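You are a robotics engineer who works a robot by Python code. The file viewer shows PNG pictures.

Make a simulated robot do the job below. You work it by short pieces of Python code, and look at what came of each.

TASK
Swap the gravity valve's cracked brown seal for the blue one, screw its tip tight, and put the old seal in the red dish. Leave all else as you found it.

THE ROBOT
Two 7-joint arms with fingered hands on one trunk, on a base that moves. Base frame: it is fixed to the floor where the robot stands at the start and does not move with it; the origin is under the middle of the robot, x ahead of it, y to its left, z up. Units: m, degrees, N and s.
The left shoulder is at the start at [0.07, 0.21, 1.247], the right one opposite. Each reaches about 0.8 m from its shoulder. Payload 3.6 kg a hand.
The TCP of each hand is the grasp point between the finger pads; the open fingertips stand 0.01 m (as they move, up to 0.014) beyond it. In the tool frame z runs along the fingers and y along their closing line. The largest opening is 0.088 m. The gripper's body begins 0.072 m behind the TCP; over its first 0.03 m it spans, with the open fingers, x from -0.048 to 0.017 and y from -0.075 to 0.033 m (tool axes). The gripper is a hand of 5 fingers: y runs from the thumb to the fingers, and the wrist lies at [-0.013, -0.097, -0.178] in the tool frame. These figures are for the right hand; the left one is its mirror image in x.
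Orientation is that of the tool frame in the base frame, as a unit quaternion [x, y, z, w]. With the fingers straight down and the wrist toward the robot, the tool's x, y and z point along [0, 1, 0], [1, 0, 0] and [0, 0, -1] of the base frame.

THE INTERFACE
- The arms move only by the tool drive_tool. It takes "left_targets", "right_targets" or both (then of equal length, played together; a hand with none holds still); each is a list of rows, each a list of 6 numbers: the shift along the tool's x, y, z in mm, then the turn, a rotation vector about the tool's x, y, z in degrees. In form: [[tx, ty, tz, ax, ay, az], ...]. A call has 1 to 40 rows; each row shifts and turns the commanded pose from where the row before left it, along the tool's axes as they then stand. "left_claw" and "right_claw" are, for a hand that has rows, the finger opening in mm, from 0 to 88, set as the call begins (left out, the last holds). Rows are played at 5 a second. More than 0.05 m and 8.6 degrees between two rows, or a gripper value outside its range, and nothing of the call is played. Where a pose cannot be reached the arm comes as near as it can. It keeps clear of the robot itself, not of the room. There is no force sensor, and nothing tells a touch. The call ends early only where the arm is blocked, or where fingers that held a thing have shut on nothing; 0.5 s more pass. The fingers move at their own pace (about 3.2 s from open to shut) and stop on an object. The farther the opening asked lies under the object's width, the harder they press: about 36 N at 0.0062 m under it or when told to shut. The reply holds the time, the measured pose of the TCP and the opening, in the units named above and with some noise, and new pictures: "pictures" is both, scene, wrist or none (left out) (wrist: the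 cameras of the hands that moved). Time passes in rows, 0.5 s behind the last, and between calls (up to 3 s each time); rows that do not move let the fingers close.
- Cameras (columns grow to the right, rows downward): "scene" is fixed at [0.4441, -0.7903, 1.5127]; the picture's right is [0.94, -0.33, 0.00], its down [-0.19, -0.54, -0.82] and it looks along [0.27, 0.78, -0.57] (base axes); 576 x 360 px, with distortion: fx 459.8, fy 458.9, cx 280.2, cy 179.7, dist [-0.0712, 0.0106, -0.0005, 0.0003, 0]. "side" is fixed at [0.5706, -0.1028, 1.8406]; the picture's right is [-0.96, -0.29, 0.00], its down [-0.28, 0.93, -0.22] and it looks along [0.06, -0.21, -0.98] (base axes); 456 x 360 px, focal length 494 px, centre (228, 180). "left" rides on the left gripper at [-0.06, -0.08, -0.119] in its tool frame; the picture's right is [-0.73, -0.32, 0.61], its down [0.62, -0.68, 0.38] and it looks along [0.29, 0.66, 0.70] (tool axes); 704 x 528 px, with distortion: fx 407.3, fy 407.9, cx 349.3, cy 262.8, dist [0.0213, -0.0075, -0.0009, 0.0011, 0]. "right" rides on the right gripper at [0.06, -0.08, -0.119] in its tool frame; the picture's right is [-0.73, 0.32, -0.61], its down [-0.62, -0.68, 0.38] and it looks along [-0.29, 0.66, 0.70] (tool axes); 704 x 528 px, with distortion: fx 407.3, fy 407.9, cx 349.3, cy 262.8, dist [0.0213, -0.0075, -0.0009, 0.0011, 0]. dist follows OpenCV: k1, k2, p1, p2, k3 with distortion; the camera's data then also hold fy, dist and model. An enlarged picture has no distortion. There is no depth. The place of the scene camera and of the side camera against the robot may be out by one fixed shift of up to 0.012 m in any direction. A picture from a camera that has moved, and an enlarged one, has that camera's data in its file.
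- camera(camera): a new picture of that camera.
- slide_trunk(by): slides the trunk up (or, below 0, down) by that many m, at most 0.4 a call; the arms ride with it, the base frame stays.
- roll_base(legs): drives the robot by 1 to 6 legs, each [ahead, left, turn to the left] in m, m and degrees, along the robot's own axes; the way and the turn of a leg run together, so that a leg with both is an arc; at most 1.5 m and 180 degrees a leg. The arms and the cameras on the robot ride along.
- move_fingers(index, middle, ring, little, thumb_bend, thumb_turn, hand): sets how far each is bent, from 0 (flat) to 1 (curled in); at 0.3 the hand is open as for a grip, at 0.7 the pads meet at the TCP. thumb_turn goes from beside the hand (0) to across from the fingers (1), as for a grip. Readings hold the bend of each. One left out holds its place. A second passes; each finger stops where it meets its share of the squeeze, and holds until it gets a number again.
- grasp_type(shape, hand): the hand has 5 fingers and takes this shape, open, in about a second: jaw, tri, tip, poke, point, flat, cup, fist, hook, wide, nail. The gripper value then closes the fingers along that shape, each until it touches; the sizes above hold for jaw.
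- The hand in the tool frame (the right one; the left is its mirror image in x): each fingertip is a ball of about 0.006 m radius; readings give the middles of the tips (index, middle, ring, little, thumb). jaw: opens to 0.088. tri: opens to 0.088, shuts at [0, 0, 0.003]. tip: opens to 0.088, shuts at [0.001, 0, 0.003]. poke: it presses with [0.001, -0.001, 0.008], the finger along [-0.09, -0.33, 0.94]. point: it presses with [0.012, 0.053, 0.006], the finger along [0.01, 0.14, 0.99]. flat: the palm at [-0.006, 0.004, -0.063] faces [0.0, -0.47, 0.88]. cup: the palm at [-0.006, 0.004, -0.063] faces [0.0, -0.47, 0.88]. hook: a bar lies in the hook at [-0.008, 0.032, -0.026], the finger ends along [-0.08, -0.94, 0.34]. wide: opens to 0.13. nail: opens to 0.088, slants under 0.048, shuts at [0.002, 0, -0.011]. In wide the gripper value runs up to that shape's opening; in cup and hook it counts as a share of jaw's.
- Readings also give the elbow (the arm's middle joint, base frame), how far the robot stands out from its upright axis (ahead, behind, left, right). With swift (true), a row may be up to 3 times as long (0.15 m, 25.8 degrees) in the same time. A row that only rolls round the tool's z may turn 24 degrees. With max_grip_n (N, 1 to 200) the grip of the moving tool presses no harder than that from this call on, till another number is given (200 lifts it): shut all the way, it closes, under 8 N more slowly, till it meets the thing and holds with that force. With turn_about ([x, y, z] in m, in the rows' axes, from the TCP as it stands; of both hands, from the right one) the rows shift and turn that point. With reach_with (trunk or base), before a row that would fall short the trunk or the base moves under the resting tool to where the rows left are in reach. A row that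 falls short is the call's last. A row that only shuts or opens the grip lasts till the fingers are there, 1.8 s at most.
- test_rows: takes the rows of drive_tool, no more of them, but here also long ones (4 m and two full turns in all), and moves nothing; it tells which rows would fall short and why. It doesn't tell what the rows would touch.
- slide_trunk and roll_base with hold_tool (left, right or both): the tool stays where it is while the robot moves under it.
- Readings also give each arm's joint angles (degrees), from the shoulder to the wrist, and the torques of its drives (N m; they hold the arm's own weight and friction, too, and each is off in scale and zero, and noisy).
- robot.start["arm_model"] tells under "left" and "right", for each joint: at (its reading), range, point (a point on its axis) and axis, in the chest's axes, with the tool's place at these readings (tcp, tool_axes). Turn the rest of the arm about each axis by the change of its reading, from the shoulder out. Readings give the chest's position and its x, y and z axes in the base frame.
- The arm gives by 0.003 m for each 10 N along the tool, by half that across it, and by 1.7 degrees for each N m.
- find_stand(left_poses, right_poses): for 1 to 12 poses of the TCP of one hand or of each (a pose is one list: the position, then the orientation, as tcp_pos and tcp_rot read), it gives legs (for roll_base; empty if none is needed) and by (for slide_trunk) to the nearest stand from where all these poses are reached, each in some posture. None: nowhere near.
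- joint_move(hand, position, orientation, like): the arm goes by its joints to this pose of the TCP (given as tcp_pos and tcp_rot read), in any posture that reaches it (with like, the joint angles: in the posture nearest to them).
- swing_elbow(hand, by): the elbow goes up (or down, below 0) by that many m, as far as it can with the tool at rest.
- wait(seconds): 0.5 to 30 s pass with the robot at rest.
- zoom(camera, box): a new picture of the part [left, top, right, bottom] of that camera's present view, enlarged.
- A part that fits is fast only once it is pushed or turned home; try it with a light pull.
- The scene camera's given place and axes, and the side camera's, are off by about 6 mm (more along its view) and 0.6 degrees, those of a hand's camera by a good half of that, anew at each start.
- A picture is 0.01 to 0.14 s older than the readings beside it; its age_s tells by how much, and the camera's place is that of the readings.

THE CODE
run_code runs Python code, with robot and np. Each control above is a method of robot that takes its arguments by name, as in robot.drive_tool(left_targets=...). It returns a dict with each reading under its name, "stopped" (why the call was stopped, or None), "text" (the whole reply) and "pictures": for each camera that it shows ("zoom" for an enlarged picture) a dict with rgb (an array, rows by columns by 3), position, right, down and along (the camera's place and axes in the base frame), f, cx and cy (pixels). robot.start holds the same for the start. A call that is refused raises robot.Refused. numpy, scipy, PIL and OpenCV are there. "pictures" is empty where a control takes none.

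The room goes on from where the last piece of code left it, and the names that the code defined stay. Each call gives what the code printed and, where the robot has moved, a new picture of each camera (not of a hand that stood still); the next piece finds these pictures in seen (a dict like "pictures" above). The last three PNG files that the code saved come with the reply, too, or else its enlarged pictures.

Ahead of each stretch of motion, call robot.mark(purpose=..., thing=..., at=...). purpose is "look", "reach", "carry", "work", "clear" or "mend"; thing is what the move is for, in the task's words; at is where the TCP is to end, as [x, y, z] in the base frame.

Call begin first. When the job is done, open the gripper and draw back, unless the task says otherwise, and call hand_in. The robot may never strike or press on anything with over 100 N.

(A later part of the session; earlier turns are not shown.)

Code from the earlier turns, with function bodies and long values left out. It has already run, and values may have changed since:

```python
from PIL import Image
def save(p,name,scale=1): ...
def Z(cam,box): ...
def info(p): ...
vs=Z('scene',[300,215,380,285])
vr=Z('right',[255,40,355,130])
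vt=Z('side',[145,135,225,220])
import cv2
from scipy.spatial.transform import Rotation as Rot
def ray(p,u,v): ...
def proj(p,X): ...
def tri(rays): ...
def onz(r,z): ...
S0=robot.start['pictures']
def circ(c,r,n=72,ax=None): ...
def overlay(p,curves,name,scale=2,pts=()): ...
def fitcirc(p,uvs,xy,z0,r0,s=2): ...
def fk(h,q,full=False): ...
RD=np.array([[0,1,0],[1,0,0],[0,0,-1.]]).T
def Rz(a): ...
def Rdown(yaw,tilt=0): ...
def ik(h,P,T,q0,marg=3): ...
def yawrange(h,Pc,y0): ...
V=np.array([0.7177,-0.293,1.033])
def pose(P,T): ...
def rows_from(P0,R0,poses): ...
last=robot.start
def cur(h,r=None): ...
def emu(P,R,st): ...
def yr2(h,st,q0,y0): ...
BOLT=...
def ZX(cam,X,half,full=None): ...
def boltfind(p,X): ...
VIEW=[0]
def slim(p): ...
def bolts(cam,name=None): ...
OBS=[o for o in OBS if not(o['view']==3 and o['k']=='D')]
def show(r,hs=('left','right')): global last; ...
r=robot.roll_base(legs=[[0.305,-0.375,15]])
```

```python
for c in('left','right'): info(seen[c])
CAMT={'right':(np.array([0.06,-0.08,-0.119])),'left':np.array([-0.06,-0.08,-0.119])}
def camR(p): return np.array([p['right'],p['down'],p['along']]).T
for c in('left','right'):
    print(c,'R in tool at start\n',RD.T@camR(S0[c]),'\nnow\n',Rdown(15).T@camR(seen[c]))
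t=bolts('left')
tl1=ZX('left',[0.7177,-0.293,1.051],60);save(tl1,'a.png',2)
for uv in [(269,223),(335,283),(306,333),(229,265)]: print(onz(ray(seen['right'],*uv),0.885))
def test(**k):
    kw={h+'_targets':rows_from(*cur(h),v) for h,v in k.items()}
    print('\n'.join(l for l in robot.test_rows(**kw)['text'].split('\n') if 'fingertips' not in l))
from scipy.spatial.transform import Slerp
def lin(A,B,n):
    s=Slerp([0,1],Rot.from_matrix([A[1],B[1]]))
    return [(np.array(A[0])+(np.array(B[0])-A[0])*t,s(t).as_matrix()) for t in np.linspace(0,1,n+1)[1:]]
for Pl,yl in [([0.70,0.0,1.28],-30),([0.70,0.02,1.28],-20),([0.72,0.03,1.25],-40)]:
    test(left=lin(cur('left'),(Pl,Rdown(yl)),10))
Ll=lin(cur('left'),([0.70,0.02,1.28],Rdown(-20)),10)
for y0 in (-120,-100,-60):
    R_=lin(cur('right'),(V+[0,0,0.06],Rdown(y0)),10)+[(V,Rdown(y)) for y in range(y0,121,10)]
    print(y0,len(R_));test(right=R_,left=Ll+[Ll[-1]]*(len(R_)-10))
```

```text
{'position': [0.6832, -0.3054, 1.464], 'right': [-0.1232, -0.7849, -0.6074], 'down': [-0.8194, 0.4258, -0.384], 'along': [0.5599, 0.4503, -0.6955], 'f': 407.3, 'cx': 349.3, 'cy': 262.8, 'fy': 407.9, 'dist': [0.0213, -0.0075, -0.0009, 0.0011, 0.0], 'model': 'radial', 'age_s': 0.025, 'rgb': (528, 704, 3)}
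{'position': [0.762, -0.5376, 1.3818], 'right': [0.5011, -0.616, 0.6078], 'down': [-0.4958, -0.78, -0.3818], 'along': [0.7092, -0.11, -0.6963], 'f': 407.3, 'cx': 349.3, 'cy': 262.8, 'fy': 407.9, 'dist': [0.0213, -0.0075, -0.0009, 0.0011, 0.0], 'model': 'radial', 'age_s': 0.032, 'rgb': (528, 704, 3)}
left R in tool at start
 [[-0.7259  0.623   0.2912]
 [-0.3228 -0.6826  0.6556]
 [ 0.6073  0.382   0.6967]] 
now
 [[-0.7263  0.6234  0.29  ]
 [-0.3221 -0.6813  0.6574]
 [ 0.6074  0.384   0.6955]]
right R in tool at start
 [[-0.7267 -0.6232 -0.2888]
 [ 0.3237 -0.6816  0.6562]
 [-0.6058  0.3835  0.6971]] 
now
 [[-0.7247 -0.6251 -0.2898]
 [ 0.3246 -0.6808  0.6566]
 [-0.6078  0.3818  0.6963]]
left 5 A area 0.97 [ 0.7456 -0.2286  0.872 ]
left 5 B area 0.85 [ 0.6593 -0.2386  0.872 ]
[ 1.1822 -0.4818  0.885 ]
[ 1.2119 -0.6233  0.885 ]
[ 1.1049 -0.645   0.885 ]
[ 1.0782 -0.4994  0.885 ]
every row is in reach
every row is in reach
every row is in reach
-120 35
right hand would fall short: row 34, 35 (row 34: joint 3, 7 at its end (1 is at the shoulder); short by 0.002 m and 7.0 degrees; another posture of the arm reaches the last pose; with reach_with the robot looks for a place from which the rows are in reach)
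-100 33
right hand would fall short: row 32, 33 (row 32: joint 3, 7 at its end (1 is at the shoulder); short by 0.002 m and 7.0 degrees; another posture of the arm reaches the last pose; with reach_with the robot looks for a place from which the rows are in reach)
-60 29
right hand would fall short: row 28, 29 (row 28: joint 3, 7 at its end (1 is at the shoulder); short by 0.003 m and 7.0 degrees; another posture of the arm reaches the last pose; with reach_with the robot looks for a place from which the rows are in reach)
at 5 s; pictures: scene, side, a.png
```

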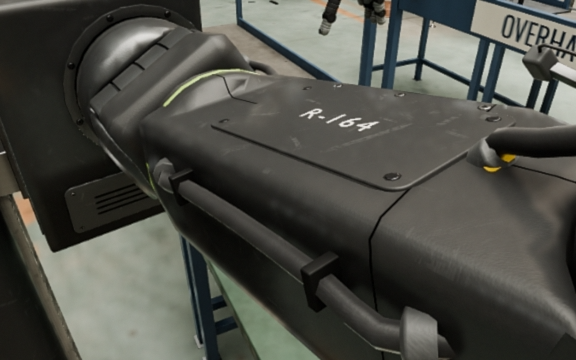

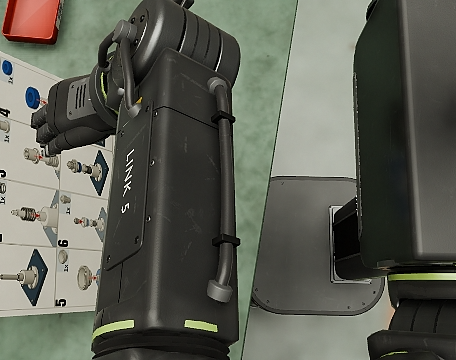

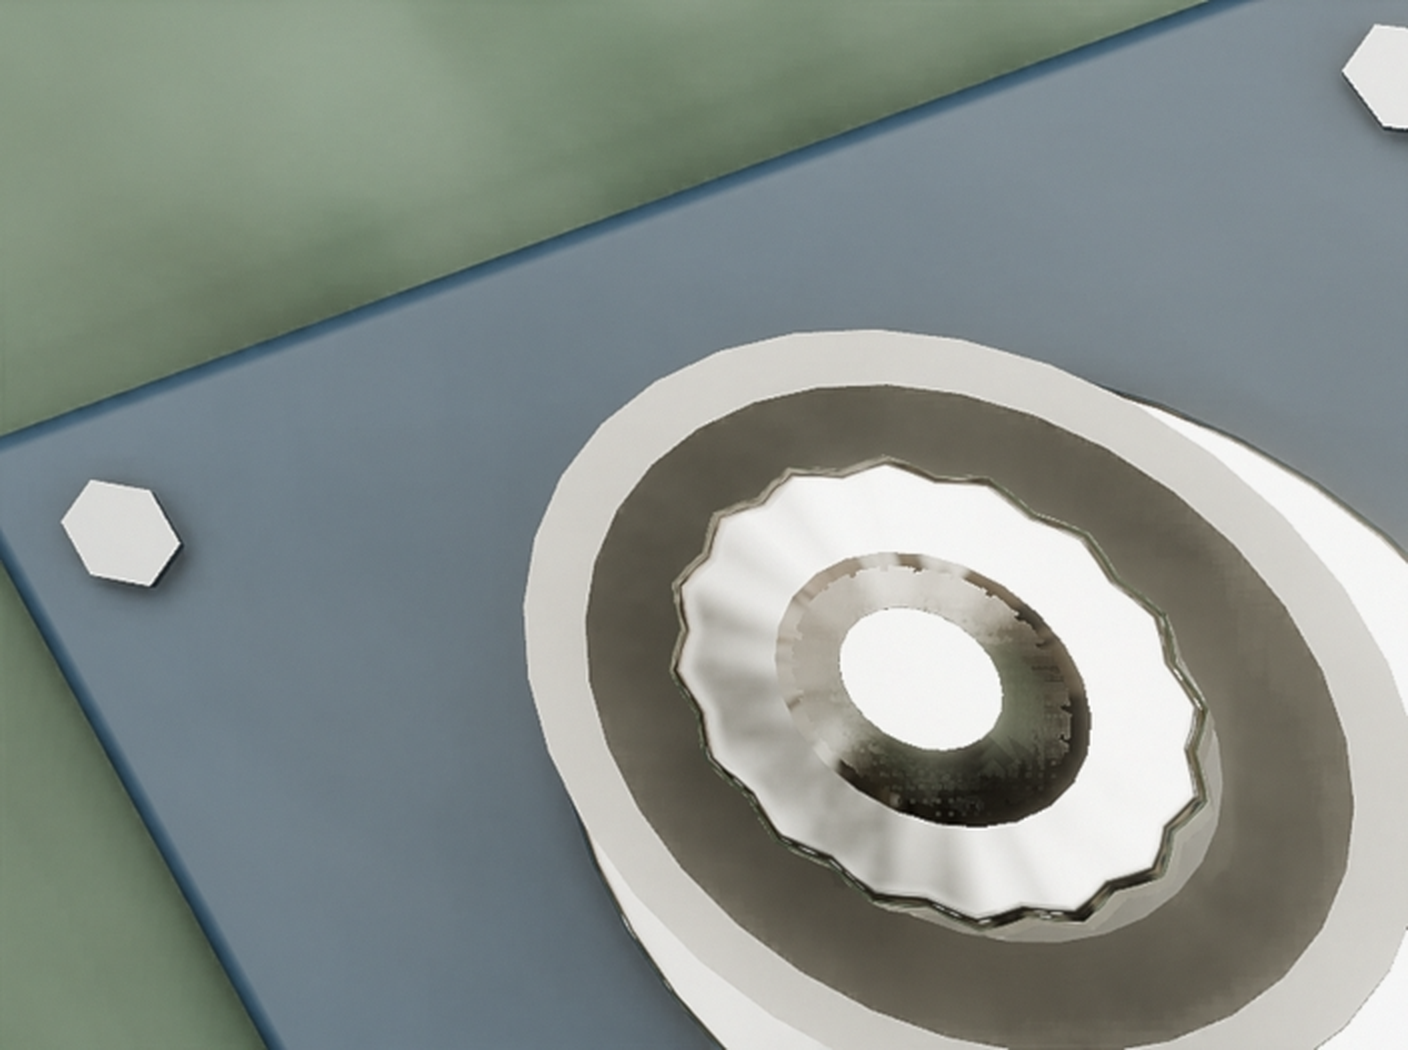

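```python
OBS=[o for o in OBS if not(o['view']==5 and o['k']=='B')]
OBS.append(dict(cam='left',view=5,k='T',p=slim(tl1),uv=(921/2,678/2)))
OBS+= [dict(cam='scene',view=1,k='T',p=slim(vs),uv=(284,24)),dict(cam='right',view=4,k='T',p=slim(vr),uv=(501,75)),dict(cam='side',view=2,k='T',p=slim(vt),uv=(186,78.5))]
CMD={'left':(np.array([0.7446,-0.2272,1.3443]),Rdown(15)),'right':(np.array([0.8545,-0.5755,1.2618]),Rdown(15))}
LOG=[]
from scipy.interpolate import PchipInterpolator
def yaw_of(R): return np.degrees(np.arctan2(R[1,1],R[0,1]))
def path(h,wps,step=0.04,dstep=7.5,n=None,start=None):
    """smooth path through waypoints (P,R), eased at both ends"""
    W=[start or CMD[h]]+[(np.array(P,float),R) for P,R in wps]
    d=[max(np.linalg.norm(b[0]-a[0])/step,np.degrees(Rot.from_matrix(a[1].T@b[1]).magnitude())/dstep,1e-3) for a,b in zip(W,W[1:])]
    s=np.r_[0,np.cumsum(d)]
    fp=PchipInterpolator(s,np.array([w[0] for w in W]));fr=Slerp(s,Rot.from_matrix([w[1] for w in W]))
    n=n or int(np.ceil(s[-1]+1.2))
    w=np.ones(n)
    if n>=3: w[0]=w[-1]=0.45
    u=np.clip(np.cumsum(w)/w.sum()*s[-1],0,s[-1])
    return [(fp(x),fr(x).as_matrix()) for x in u]
def drive(left=None,right=None,quiet=False,**kw):
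    k={h:list(v) for h,v in (('left',left),('right',right)) if v}
    n=max(len(v) for v in k.values())
    for h in k:
        k[h]+= [k[h][-1]]*(n-len(k[h]));kw[h+'_targets']=rows_from(*CMD[h],k[h])
    r=robot.drive_tool(**kw)
    for h in k: CMD[h]=(np.array(k[h][-1][0],float),k[h][-1][1])
    LOG.append((dict(CMD),r))
    global last;last=r
    if not quiet: show(r,list(k))
    for h in k:
        P,R=cur(h,r);print('   err',h,np.round(1000*(P-CMD[h][0]),1),np.round(np.degrees(Rot.from_matrix(R@CMD[h][1].T).as_rotvec()),2),'open',r[h+'_opening'])
    if r['stopped']: print('STOPPED',r['text'][:600])
    return r
robot.mark(purpose='reach',thing="the valve's tip",at=[0.716,-0.293,1.036])
robot.grasp_type(shape='tri',hand='right')
Rp=path('right',[([0.75,-0.38,1.15],Rdown(-55)),([0.716,-0.293,1.082],Rdown(-100))],dstep=8.2)
Lp=path('left',[([0.71,0.02,1.27],Rdown(-35))],n=10)
print(len(Rp));test(left=Lp+[Lp[-1]]*(len(Rp)-10),right=Rp)
r=drive(left=Lp,right=Rp,right_claw=48)
```

```text
16
right hand would fall short: row 5, 8, 9, 10, 11, 12, 13, 14, 15, 16 (row 5: joint 4 at its end (1 is at the shoulder); short by 0.011 m and 3.0 degrees; another posture of the arm reaches the last pose; with reach_with the robot looks for a place from which the rows are in reach)
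t 8.2 stopped None chest [0.3493, -0.3237, 1.3776] base [0.3441, -0.3217, 15.0]
left [ 0.7253 -0.0781  1.302 ] yaw -15.4 z [-0.0016 -0.0012 -1.    ] open 0.0879 jaw bend [0.3, 0.3, 0.3, 0.3, 0.3, 0.97]
   q [133.2, 58.5, -116.1, 131.8, 88.2, -56.5, 45.5] tq [8.87, -3.92, 4.37, -1.56, -0.18, 0.09, 0.16] elbow [0.4344, 0.1738, 1.4943]
   tips [[-0.0054, 0.0486, 0.0024], [0.0087, 0.0505, 0.0029], [0.0234, 0.0499, 0.0001], [0.0362, 0.0483, -0.0152], [0.0003, -0.0509, 0.0005]]
right [ 0.7989 -0.4723  1.2075] yaw -19.1 z [-0.0042 -0.0079 -1.    ] open 0.0477 tri bend [0.48, 0.48, 0.95, 0.96, 0.48, 1.0]
   q [-30.3, 131.0, 24.8, 144.2, -115.4, 70.7, -58.1] tq [6.4, 4.89, 3.33, -2.98, -0.39, 0.04, -0.06] elbow [0.6528, -0.6927, 1.5441]
   tips [[0.0072, 0.03, 0.0043], [-0.0071, 0.03, 0.0023], [-0.0209, -0.0055, -0.0473], [-0.0316, -0.0072, -0.0523], [0.0, -0.0305, 0.0038]]
   err left [ 15.3 -98.1  32. ] [-0.05  0.1  19.56] open 0.0879
   err right [  82.9 -179.3  125.5] [-0.2   0.52 80.88] open 0.0477
at 8 s; pictures: scene, right, left, side
```

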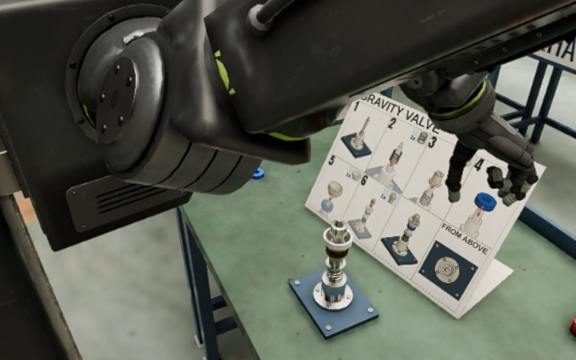

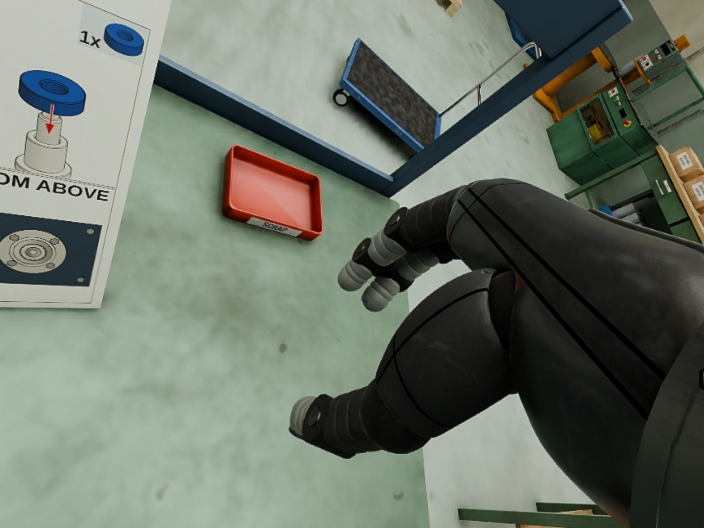

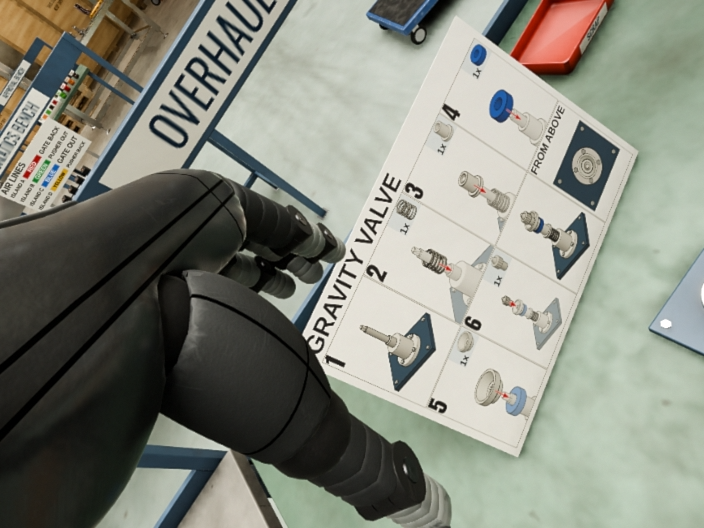

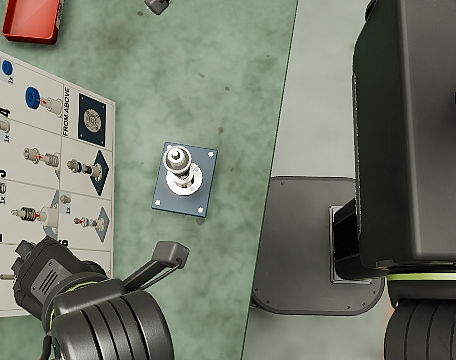

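```python
print(r['text'][:300]);print(r['text'][-400:])
def campose(h,p=None):
    p=p or robot.camera(camera=h)['pictures'][h]
    R=cur(h)[1]
    return np.array(p['position'])-R@CAMT[h]
print(Lp[4][0],yaw_of(Lp[4][1]),Rp[4][0],yaw_of(Rp[4][1]),campose('left'),campose('right'))
CMD['left']=Lp[4];CMD['right']=((cur('right')[0]+campose('right'))/2,cur('right')[1])
def test(**k):
    k={h:list(v) for h,v in k.items() if v};n=max(len(v) for v in k.values())
    kw={h+'_targets':rows_from(*CMD[h],v+[v[-1]]*(n-len(v))) for h,v in k.items()}
    t='\n'.join(l for l in robot.test_rows(**kw)['text'].split('\n') if 'fingertips' not in l)
    return t
_drive=drive
def drive(left=None,right=None,**kw):
    t=test(left=left,right=right)
    if 'short' in t and 'reach_with' not in kw: raise RuntimeError(t)
    return _drive(left=left,right=right,**kw)
Lp2=path('left',[([0.70,0.05,1.26],Rdown(-45))],n=7);print(test(left=Lp2))
for y0 in (-100,-80):
  for wps in ([([0.716,-0.293,1.082],Rdown(y0))],[([0.79,-0.37,1.14],Rdown(-50)),([0.716,-0.293,1.082],Rdown(y0))],[([0.77,-0.35,1.11],Rdown(-30)),([0.716,-0.293,1.082],Rdown(y0))]):
    Rp=path('right',wps,dstep=8.2);print(y0,len(Rp),test(left=Lp2,right=Rp+[(V,Rdown(y)) for y in range(y0,101,10)]))
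```

```text
time: 8.2
left_tcp_pos: [0.7253, -0.0781, 1.302]
left_tcp_rot: [0.796, 0.606, -0.001, 0.0]
left_opening: 0.0879
left_shape: jaw
left_bend: [0.3, 0.3, 0.3, 0.3, 0.3, 0.97]
left_fingertips: [[-0.0054, 0.0486, 0.0024], [0.0087, 0.0505, 0.0029], [0.0234, 0.0499, 0.0001], [0.0362, 0.0483, -0.0152], [0.00
 8.0 degrees)
left joints allow a turn about the tool's z of: [100.0, -120.0]
right joints allow a turn about the tool's z of: [40.0, 0.0]
trunk travel left (down, up): [-0.913, 0.027]
robot x, y, heading: [0.3441, -0.3217, 15.0]
stands out: [0.497, 0.267, 0.527, 0.507]
chest position: [0.3493, -0.3237, 1.3776]
chest axes: [[0.966, 0.2585, -0.0015], [-0.2585, 0.966, 0.0002], [0.0015, 0.0002, 1.0]]
[ 0.7273 -0.1036  1.3072] -10.000000000000004 [ 0.7948 -0.4703  1.2061] -19.34563758389261 [ 0.7271 -0.0784  1.3018] [ 0.7987 -0.4717  1.2072]
every row is in reach
-100 12 right hand would fall short: row 4, 5, 6, 7, 8, 9, 10, 11, 12, 13, 14, 15, 16, 17, 18, 19, 20, 21, 22, 23, 24, 25, 26, 27, 28, 29, 30, 31, 32, 33 (row 4: joint 2, 6 at its end (1 is at the shoulder); short by 0.016 m and 5.0 degrees; another posture of the arm reaches the last pose; with reach_with the robot looks for a place from which the rows are in reach)
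-100 12 right hand would fall short: row 3, 4, 5, 6, 7, 8, 9, 10, 11, 12, 13, 14, 15, 16, 17, 18, 19, 20, 21, 22, 23, 24, 25, 26, 27, 28, 29, 30, 31, 32, 33 (row 3: joint 2, 6 at its end (1 is at the shoulder); short by 0.007 m and 2.0 degrees; another posture of the arm reaches the last pose; with reach_with the robot looks for a place from which the rows are in reach)
-100 14 right hand would fall short: row 3, 4, 5, 6, 7, 8, 9, 10, 11, 12, 13, 14, 15, 16, 17, 18, 19, 20, 21, 22, 23, 24, 25, 26, 27, 28, 29, 30, 31, 32, 33, 34, 35 (row 3: joint 2, 6 at its end (1 is at the shoulder); short by 0.011 m and 1.0 degrees; another posture of the arm reaches the last pose; with reach_with the robot looks for a place from which the rows are in reach)
-80 9 right hand would fall short: row 3, 4, 5, 6, 7, 8, 9, 10, 11, 12, 13, 14, 15, 16, 17, 18, 19, 20, 21, 22, 23, 24, 25, 26, 27, 28 (row 3: joint 2, 6 at its end (1 is at the shoulder); short by 0.006 m and 1.0 degrees; another posture of the arm reaches the last pose; with reach_with the robot looks for a place from which the rows are in reach)
-80 9 right hand would fall short: row 3, 4, 5, 6, 7, 8, 9, 10, 11, 12, 13, 14, 15, 16, 17, 18, 19, 20, 21, 22, 23, 24, 25, 26, 27, 28 (row 3: joint 2, 6 at its end (1 is at the shoulder); short by 0.006 m and 1.0 degrees; another posture of the arm reaches the last pose; with reach_with the robot looks for a place from which the rows are in reach)
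-80 12 right hand would fall short: row 4, 5, 6, 7, 8, 9, 10, 11, 12, 13, 14, 15, 16, 17, 18, 19, 20, 21, 22, 23, 24, 25, 26, 27, 28, 29, 30, 31 (row 4: joint 2, 6 at its end (1 is at the shoulder); short by 0.036 m and 3.0 degrees; another posture of the arm reaches the last pose; with reach_with the robot looks for a place from which the rows are in reach)
at 8 s; pictures: scene, side
```

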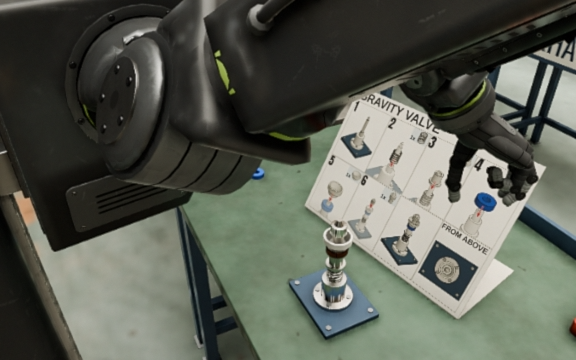

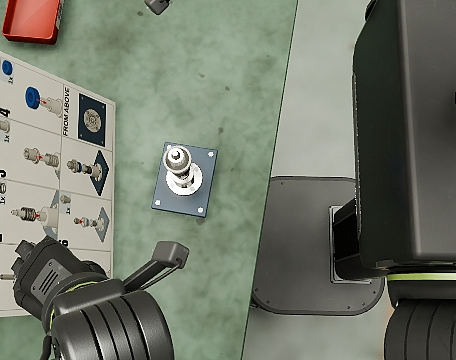

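```python
print([l for l in r['text'].split('\n') if 'short' in l or 'row' in l])
CMD['left']=((cur('left')[0]+campose('left'))/2,Rdown(-15.4))
print([(np.round(p,4),round(yaw_of(R),1)) for p,R in Lp[3:7]])
CH=np.array([0.3477,-0.323,1.378]);HD=15
def ikw(h,P,R,q0,marg=3): 
    q,e=ik(h,Rz(-HD)@(np.array(P)-CH),Rz(-HD)@R,np.array(q0,float),marg);return q,e,Rz(HD)@fk(h,q,True)[2][3]+CH
for name,q0 in (('b1',[60,50,-70,120,-130,70,-120]),('b2',[60,50,-70,120,50,-70,60])):
    print(name)
    q40=ikw('right',V,Rdown(40),q0,8)[0]
    for seq in (range(40,-141,-20),range(60,221,20)):
        q=q40
        for y in seq:
            q,e,el=ikw('right',V,Rdown(y),q,8);print(y,np.round(q),round(e,1),el)
            if e>5: break
Lp2=path('left',[([0.70,0.05,1.26],Rdown(-45))],n=7)
for y0 in (-20,0,20,40):
    Rp=path('right',[([0.716,-0.293,1.082],Rdown(y0))],dstep=8.2);print(y0,len(Rp),test(left=Lp2,right=Rp+[(V,Rdown(y)) for y in range(y0,-121,-10)]))
```

```text
['right hand out of reach, approached as far as the arm can: row 6 (row 6: joint 4 at its end (1 is at the shoulder); short by 0.029 m and 8.0 degrees)']
[(array([ 0.7312, -0.1314,  1.3155]), np.float64(-4.4)), (array([ 0.7273, -0.1036,  1.3072]), np.float64(-10.0)), (array([ 0.7234, -0.0758,  1.2988]), np.float64(-15.6)), (array([ 0.7195, -0.048 ,  1.2905]), np.float64(-21.2))]
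b1
40 [  75.   42. -112.  133. -156.   68.  -97.] 8.8 [ 0.7415 -0.6264  1.3054]
60 [  80.   47. -117.  132. -156.   49. -114.] 0.0 [ 0.7362 -0.6469  1.3248]
80 [  93.   43. -130.  127. -146.   28. -131.] 0.0 [ 0.7483 -0.6327  1.3717]
100 [ 101.   37. -139.  122. -121.   13. -164.] 5.8 [ 0.7584 -0.6036  1.4057]
b2
40 [ 54.  46. -92. 134.  18. -73.  70.] 0.0 [ 0.7008 -0.6521  1.2399]
20 [  99.   19. -139.  134.   27.  -73.  133.] 1.5 [ 0.7742 -0.5088  1.4029]
0 [ 104.    9. -139.  129.   46.  -73.  150.] 12.2 [ 0.7667 -0.457   1.4301]
60 [ 60.  50. -96. 132.  28. -55.  50.] 0.0 [ 0.7041 -0.6695  1.2676]
80 [  69.   51. -102.  127.   47.  -41.   23.] 0.0 [ 0.7144 -0.6708  1.2957]
100 [  72.   50. -103.  120.   75.  -37.  -15.] 0.0 [ 0.7231 -0.6621  1.3059]
120 [ 70.  46. -99. 113.  96. -46. -48.] 0.0 [ 0.7295 -0.6463  1.2972]
140 [ 70.  41. -96. 106. 106. -59. -71.] 0.0 [ 0.7398 -0.6206  1.2912]
160 [ 73.  35. -99. 100. 111. -70. -89.] 0.0 [ 0.7528 -0.5877  1.2964]
180 [  83.   26. -112.   95.  120.  -73. -108.] 0.0 [ 0.7698 -0.5423  1.3337]
200 [  93.   16. -126.   92.  129.  -73. -127.] 0.0 [ 0.7745 -0.4862  1.3783]
220 [  99.    5. -135.   92.  132.  -73. -143.] 0.0 [ 0.7653 -0.4357  1.4089]
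-20 8 right hand would fall short: row 2, 4, 5, 6, 7, 8, 9, 10, 11, 12, 13, 14, 15, 16, 17, 18, 19 (row 2: joint 4 at its end (1 is at the shoulder); short by 0.023 m and 0.0 degrees; another posture of the arm reaches the last pose; with reach_with the robot looks for a place from which the rows are in reach)
0 8 right hand would fall short: row 2, 3, 4, 5, 6, 7, 8, 9, 10, 11, 12, 13, 14, 15, 16, 17, 18, 19, 20, 21 (row 2: joint 4 at its end (1 is at the shoulder); short by 0.035 m and 3.0 degrees; another posture of the arm reaches the last pose; with reach_with the robot looks for a place from which the rows are in reach)
20 8 right hand would fall short: row 1, 2, 3, 4, 5, 6, 7, 8, 9, 10, 11, 12, 13, 14, 15, 16, 17, 18, 19, 20, 21, 22, 23 (row 1: joint 4 at its end (1 is at the shoulder); short by 0.008 m and 1.0 degrees; another posture of the arm reaches the last pose; with reach_with the robot looks for a place from which the rows are in reach)
40 9 right hand would fall short: row 1, 2, 3, 4, 5, 6, 7, 8, 9, 10, 11, 12, 13, 14, 15, 16, 17, 18, 19, 20, 21, 22, 23, 24, 25, 26 (row 1: joint 4 at its end (1 is at the shoulder); short by 0.007 m and 2.0 degrees; another posture of the arm reaches the last pose; with reach_with the robot looks for a place from which the rows are in reach)
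at 8 s; pictures: scene, side
```

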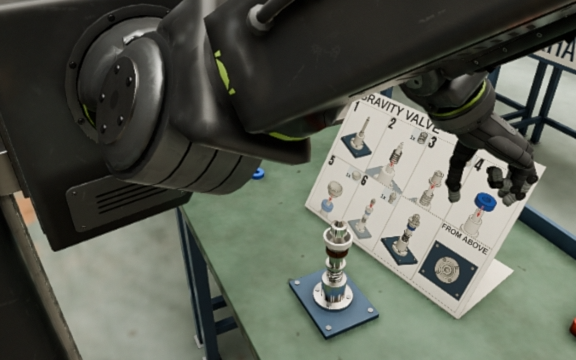

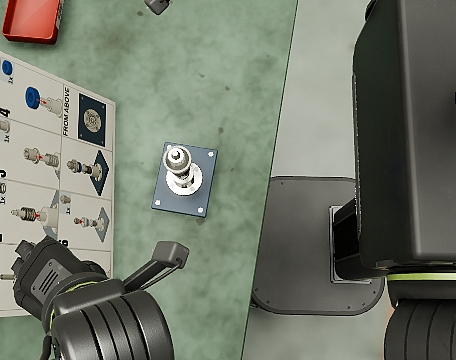

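```python
qn=np.array(last['right_joint angles'])
for z,y in ((1.10,45),(1.12,50),(1.12,45)):
    qt,e,el=ikw('right',[0.716,-0.30,z],Rdown(y),[70,45,-105,134,20,-70,80],4);print(np.round(qt),e,el)
    for t in np.linspace(0,1,11):
        P,T,pts=fk('right',qn+(qt-qn)*t,True);W=lambda p:Rz(HD)@p+CH
        print(round(t,1),W(P),'cam',W(P+T@CAMT['right']),'wrist',W(pts[5]),'el',W(pts[3]))
```

```text
[ 63.  49. -87. 140.  34. -74.  64.] 7.235430843210648 [ 0.7147 -0.6612  1.2796]
0.0 [ 0.7954 -0.4703  1.2099] cam [ 0.7394 -0.3868  1.3284] wrist [ 0.6995 -0.4495  1.3875] el [ 0.6491 -0.6893  1.5476]
0.1 [ 0.7618 -0.4577  1.1946] cam [ 0.7621 -0.4239  1.3464] wrist [ 0.708  -0.4901  1.3876] el [ 0.6174 -0.7295  1.5296]
0.2 [ 0.7468 -0.4215  1.2071] cam [ 0.7819 -0.4669  1.3515] wrist [ 0.7102 -0.5228  1.379 ] el [ 0.5914 -0.7616  1.4995]
0.3 [ 0.7561 -0.3879  1.2411] cam [ 0.7924 -0.5062  1.3353] wrist [ 0.7095 -0.5434  1.3629] el [ 0.5743 -0.784   1.4604]
0.4 [ 0.7833 -0.3726  1.2773] cam [ 0.7899 -0.5263  1.2995] wrist [ 0.7083 -0.5496  1.3421] el [ 0.568  -0.7956  1.4164]
0.5 [ 0.8164 -0.3718  1.2938] cam [ 0.7746 -0.5171  1.2576] wrist [ 0.7075 -0.5409  1.3205] el [ 0.5735 -0.796   1.372 ]
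0.6 [ 0.842  -0.3693  1.2804] cam [ 0.7493 -0.4815  1.2257] wrist [ 0.7064 -0.5187  1.3019] el [ 0.59   -0.7856  1.3319]
0.7 [ 0.8482 -0.3523  1.2413] cam [ 0.7182 -0.4322  1.212 ] wrist [ 0.7033 -0.4863  1.2887] el [ 0.6156 -0.7653  1.3002]
0.8 [ 0.8269 -0.3227  1.1899] cam [ 0.6854 -0.3827  1.2133] wrist [ 0.6961 -0.4479  1.2816] el [ 0.6473 -0.7365  1.2799]
0.9 [ 0.7797 -0.2975  1.1391] cam [ 0.6537 -0.3407  1.2192] wrist [ 0.6833 -0.4085  1.2789] el [ 0.6816 -0.7011  1.2728]
1.0 [ 0.7203 -0.2971  1.0978] cam [ 0.6241 -0.3103  1.2191] wrist [ 0.6651 -0.3727  1.2778] el [ 0.7147 -0.6612  1.2796]
[ 63.  50. -81. 140.  42. -73.  55.] 10.216062889272399 [ 0.7133 -0.6661  1.2838]
0.0 [ 0.7954 -0.4703  1.2099] cam [ 0.7394 -0.3868  1.3284] wrist [ 0.6995 -0.4495  1.3875] el [ 0.6491 -0.6893  1.5476]
0.1 [ 0.7605 -0.456   1.1963] cam [ 0.761 -0.422  1.348] wrist [ 0.7078 -0.4888  1.3895] el [ 0.6175 -0.729   1.5303]
0.2 [ 0.7451 -0.4181  1.2116] cam [ 0.7807 -0.463   1.3561] wrist [ 0.7103 -0.5206  1.3833] el [ 0.5915 -0.7608  1.501 ]
0.3 [ 0.7548 -0.3839  1.2497] cam [ 0.7925 -0.5016  1.3439] wrist [ 0.7101 -0.5413  1.3697] el [ 0.5743 -0.7832  1.4629]
0.4 [ 0.7835 -0.3696  1.2902] cam [ 0.7924 -0.5232  1.3122] wrist [ 0.7097 -0.5484  1.3515] el [ 0.5679 -0.7952  1.4197]
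0.5 [ 0.8188 -0.3715  1.3104] cam [ 0.78   -0.5172  1.2728] wrist [ 0.71   -0.5413  1.3322] el [ 0.5731 -0.7962  1.3761]
0.6 [ 0.8472 -0.3722  1.2987] cam [ 0.7571 -0.4851  1.2412] wrist [ 0.7103 -0.521   1.3156] el [ 0.5892 -0.7867  1.3366]
0.7 [ 0.8555 -0.3572  1.2599] cam [ 0.7272 -0.4384  1.2267] wrist [ 0.709  -0.4903  1.3041] el [ 0.6144 -0.7674  1.3051]
0.8 [ 0.835  -0.3274  1.208 ] cam [ 0.6942 -0.3902  1.2279] wrist [ 0.7038 -0.453   1.2985] el [ 0.6459 -0.7396  1.2847]
0.9 [ 0.7861 -0.2999  1.1574] cam [ 0.661  -0.3487  1.2358] wrist [ 0.693  -0.4135  1.2975] el [ 0.6801 -0.7052  1.2774]
1.0 [ 0.7221 -0.2962  1.1176] cam [ 0.6291 -0.3178  1.2403] wrist [ 0.6765 -0.3761  1.2985] el [ 0.7133 -0.6661  1.2838]
[ 64.  48. -82. 140.  40. -77.  61.] 12.58162083936665 [ 0.7184 -0.6573  1.2829]
0.0 [ 0.7954 -0.4703  1.2099] cam [ 0.7394 -0.3868  1.3284] wrist [ 0.6995 -0.4495  1.3875] el [ 0.6491 -0.6893  1.5476]
0.1 [ 0.7612 -0.4547  1.1967] cam [ 0.7616 -0.4224  1.3487] wrist [ 0.7078 -0.4893  1.3893] el [ 0.6172 -0.7297  1.5296]
0.2 [ 0.747  -0.416   1.2132] cam [ 0.7817 -0.4644  1.3568] wrist [ 0.7103 -0.5213  1.3827] el [ 0.5911 -0.7618  1.4994]
0.3 [ 0.7581 -0.3822  1.2526] cam [ 0.7932 -0.5035  1.3433] wrist [ 0.71   -0.5416  1.3686] el [ 0.5741 -0.7842  1.46  ]
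0.4 [ 0.7877 -0.3693  1.2935] cam [ 0.7923 -0.5238  1.3099] wrist [ 0.7096 -0.5479  1.3499] el [ 0.5683 -0.7956  1.4158]
0.5 [ 0.8232 -0.3721  1.3126] cam [ 0.7788 -0.5149  1.2699] wrist [ 0.7098 -0.5395  1.3304] el [ 0.5743 -0.7957  1.3714]
0.6 [ 0.8509 -0.3724  1.2992] cam [ 0.7552 -0.4795  1.2397] wrist [ 0.71   -0.5177  1.3139] el [ 0.5916 -0.7848  1.3315]
0.7 [ 0.858  -0.3558  1.259 ] cam [ 0.7253 -0.4303  1.2275] wrist [ 0.7082 -0.4855  1.3029] el [ 0.618  -0.7639  1.3002]
0.8 [ 0.8359 -0.3246  1.2068] cam [ 0.6929 -0.3807  1.2304] wrist [ 0.7021 -0.4468  1.298 ] el [ 0.6504 -0.7344  1.2807]
0.9 [ 0.7863 -0.2971  1.1564] cam [ 0.6607 -0.3384  1.2382] wrist [ 0.69   -0.4064  1.2976] el [ 0.6852 -0.6982  1.2748]
1.0 [ 0.7235 -0.295   1.1171] cam [ 0.6295 -0.3072  1.2404] wrist [ 0.6719 -0.3688  1.2989] el [ 0.7184 -0.6573  1.2829]
at 8 s; pictures: none, as the robot has not moved
```

```python
CMD['left']=Lp[5]
qt,e,el=ikw('right',[0.716,-0.293,1.085],Rdown(48),[70,45,-105,134,20,-70,80],3);print(np.round(qt),e)
assert e<2
robot.mark(purpose='reach',thing="the valve's tip",at=[0.716,-0.293,1.036])
r=drive(left=path('left',[([0.70,0.05,1.25],Rdown(-45))],n=5))
r=robot.joint_move(hand='right',position=[0.716,-0.293,1.085],orientation=pose(V,Rdown(48))[3:],like=[float(x) for x in qt]);show(r)
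CMD['right']=(np.array([0.716,-0.293,1.085]),Rdown(48))
```

```text
[  76.   48. -104.  140.   30.  -66.   72.] 0.0010387233997702656
t 10.3 stopped None chest [0.3494, -0.322, 1.3763] base [0.3441, -0.3217, 15.0]
left [0.7028 0.0495 1.2505] yaw -44.7 z [-0.0015  0.0037 -1.    ] open 0.0879 jaw bend [0.3, 0.3, 0.3, 0.3, 0.3, 0.97]
   q [121.4, 78.8, -114.9, 116.4, 113.8, -59.2, -27.4] tq [9.03, -4.2, 5.3, 0.26, 0.2, 0.23, 0.09] elbow [0.3589, 0.2072, 1.4129]
   tips [[-0.0054, 0.0486, 0.0024], [0.0087, 0.0505, 0.0029], [0.0234, 0.0499, 0.0001], [0.0362, 0.0483, -0.0152], [0.0003, -0.0509, 0.0005]]
   err left [ 2.8 -0.5  0.5] [0.21 0.09 0.28] open 0.0879
t 14.0 stopped None chest [0.3495, -0.3215, 1.3763] base [0.3441, -0.3217, 15.0]
left [0.7028 0.0498 1.2505] yaw -44.7 z [-0.0008  0.0018 -1.    ] open 0.0879 jaw bend [0.3, 0.3, 0.3, 0.3, 0.3, 0.97]
   q [124.2, 78.6, -117.8, 116.4, 114.4, -58.8, -27.6] tq [8.37, -5.08, 5.35, -0.05, 0.27, 0.24, 0.09] elbow [0.3575, 0.2073, 1.4128]
   tips [[-0.0054, 0.0486, 0.0024], [0.0087, 0.0505, 0.0029], [0.0234, 0.0499, 0.0001], [0.0362, 0.0483, -0.0152], [0.0003, -0.0509, 0.0005]]
right [ 0.7173 -0.293   1.0858] yaw 47.8 z [-0.003   0.0033 -1.    ] open 0.0479 tri bend [0.48, 0.48, 0.95, 0.96, 0.48, 1.0]
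   q [72.8, 48.2, -100.7, 140.3, 29.7, -68.5, 70.2] tq [7.85, 1.99, 4.43, 1.0, -0.46, 0.06, 0.01] elbow [0.7283, -0.6542, 1.3052]
   tips [[0.0072, 0.03, 0.0043], [-0.0071, 0.03, 0.0023], [-0.0209, -0.0055, -0.0473], [-0.0316, -0.0072, -0.0523], [0.0, -0.0305, 0.0038]]
at 14 s; pictures: scene, right, left, side
```

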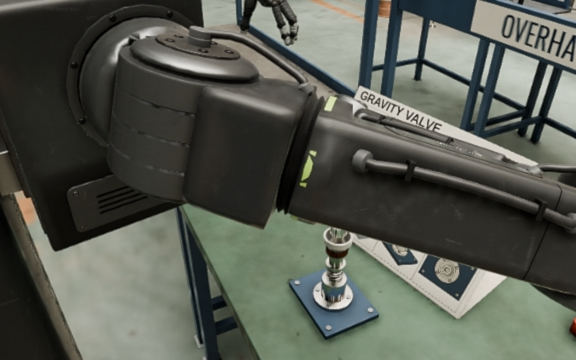

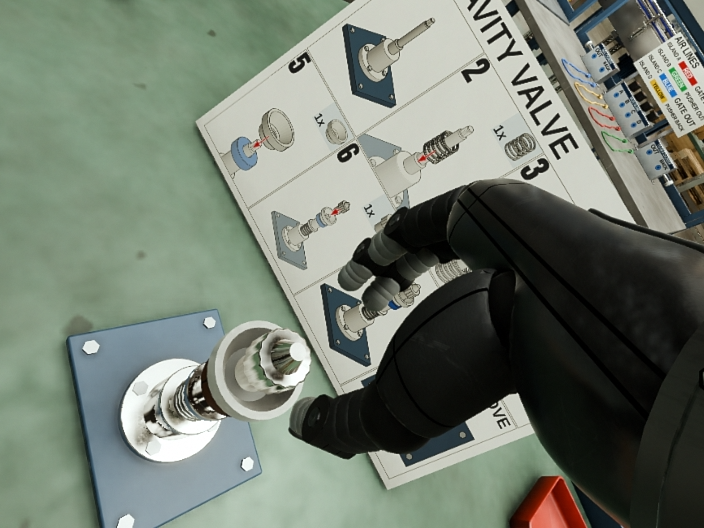

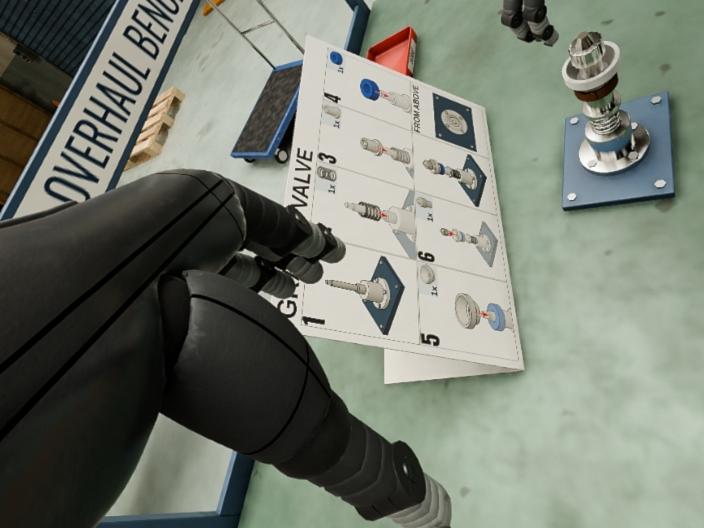

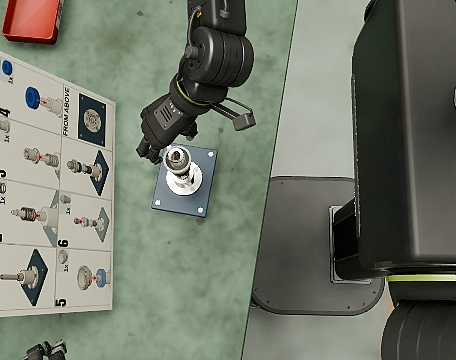

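```python
t1=bolts('right');vR=VIEW[0];t2=bolts('left');vL=VIEW[0]
T=np.array([0.7177,-0.293,1.051])
tr2=Z('right',[200,250,420,450]);tl2=Z('left',[490,0,660,125]);ts2=Z('side',[125,105,225,195])
def tipsW(h,P=None,R=None,r=None):
    r=r or last
    if P is None: P,R=cur(h,r)
    return np.array(r[h+'_fingertips'])@R.T+P
def ball(p,X,rad=0.006): return circ(X,rad,ax=np.array(X)-p['position'])
tw=tipsW('right',campose('right'),cur('right')[1])[[0,1,4]];print(campose('right'),tw)
for p,n in ((tr2,'a.png'),(tl2,'b.png'),(ts2,'c.png')):
    overlay(p,[ball(p,X) for X in tw]+[circ(T,0.004)],n)
```

```text
right 6 A area 0.92 [ 0.7557 -0.2276  0.872 ]
right 6 B area 0.91 [ 0.6697 -0.2372  0.872 ]
right 6 D area 0.92 [ 0.7686 -0.3435  0.872 ]
left 7 A area 0.98 [ 0.749  -0.2269  0.872 ]
left 7 B area 0.91 [ 0.6619 -0.2367  0.872 ]
left 7 C area 0.94 [ 0.6753 -0.354   0.872 ]
left 7 D area 0.92 [ 0.7624 -0.3442  0.872 ]
[ 0.7164 -0.2925  1.0852] [[ 0.7312 -0.2655  1.0809]
 [ 0.7418 -0.2751  1.0828]
 [ 0.6959 -0.3151  1.0814]]
at 14 s; pictures: a.png, b.png, c.png
```

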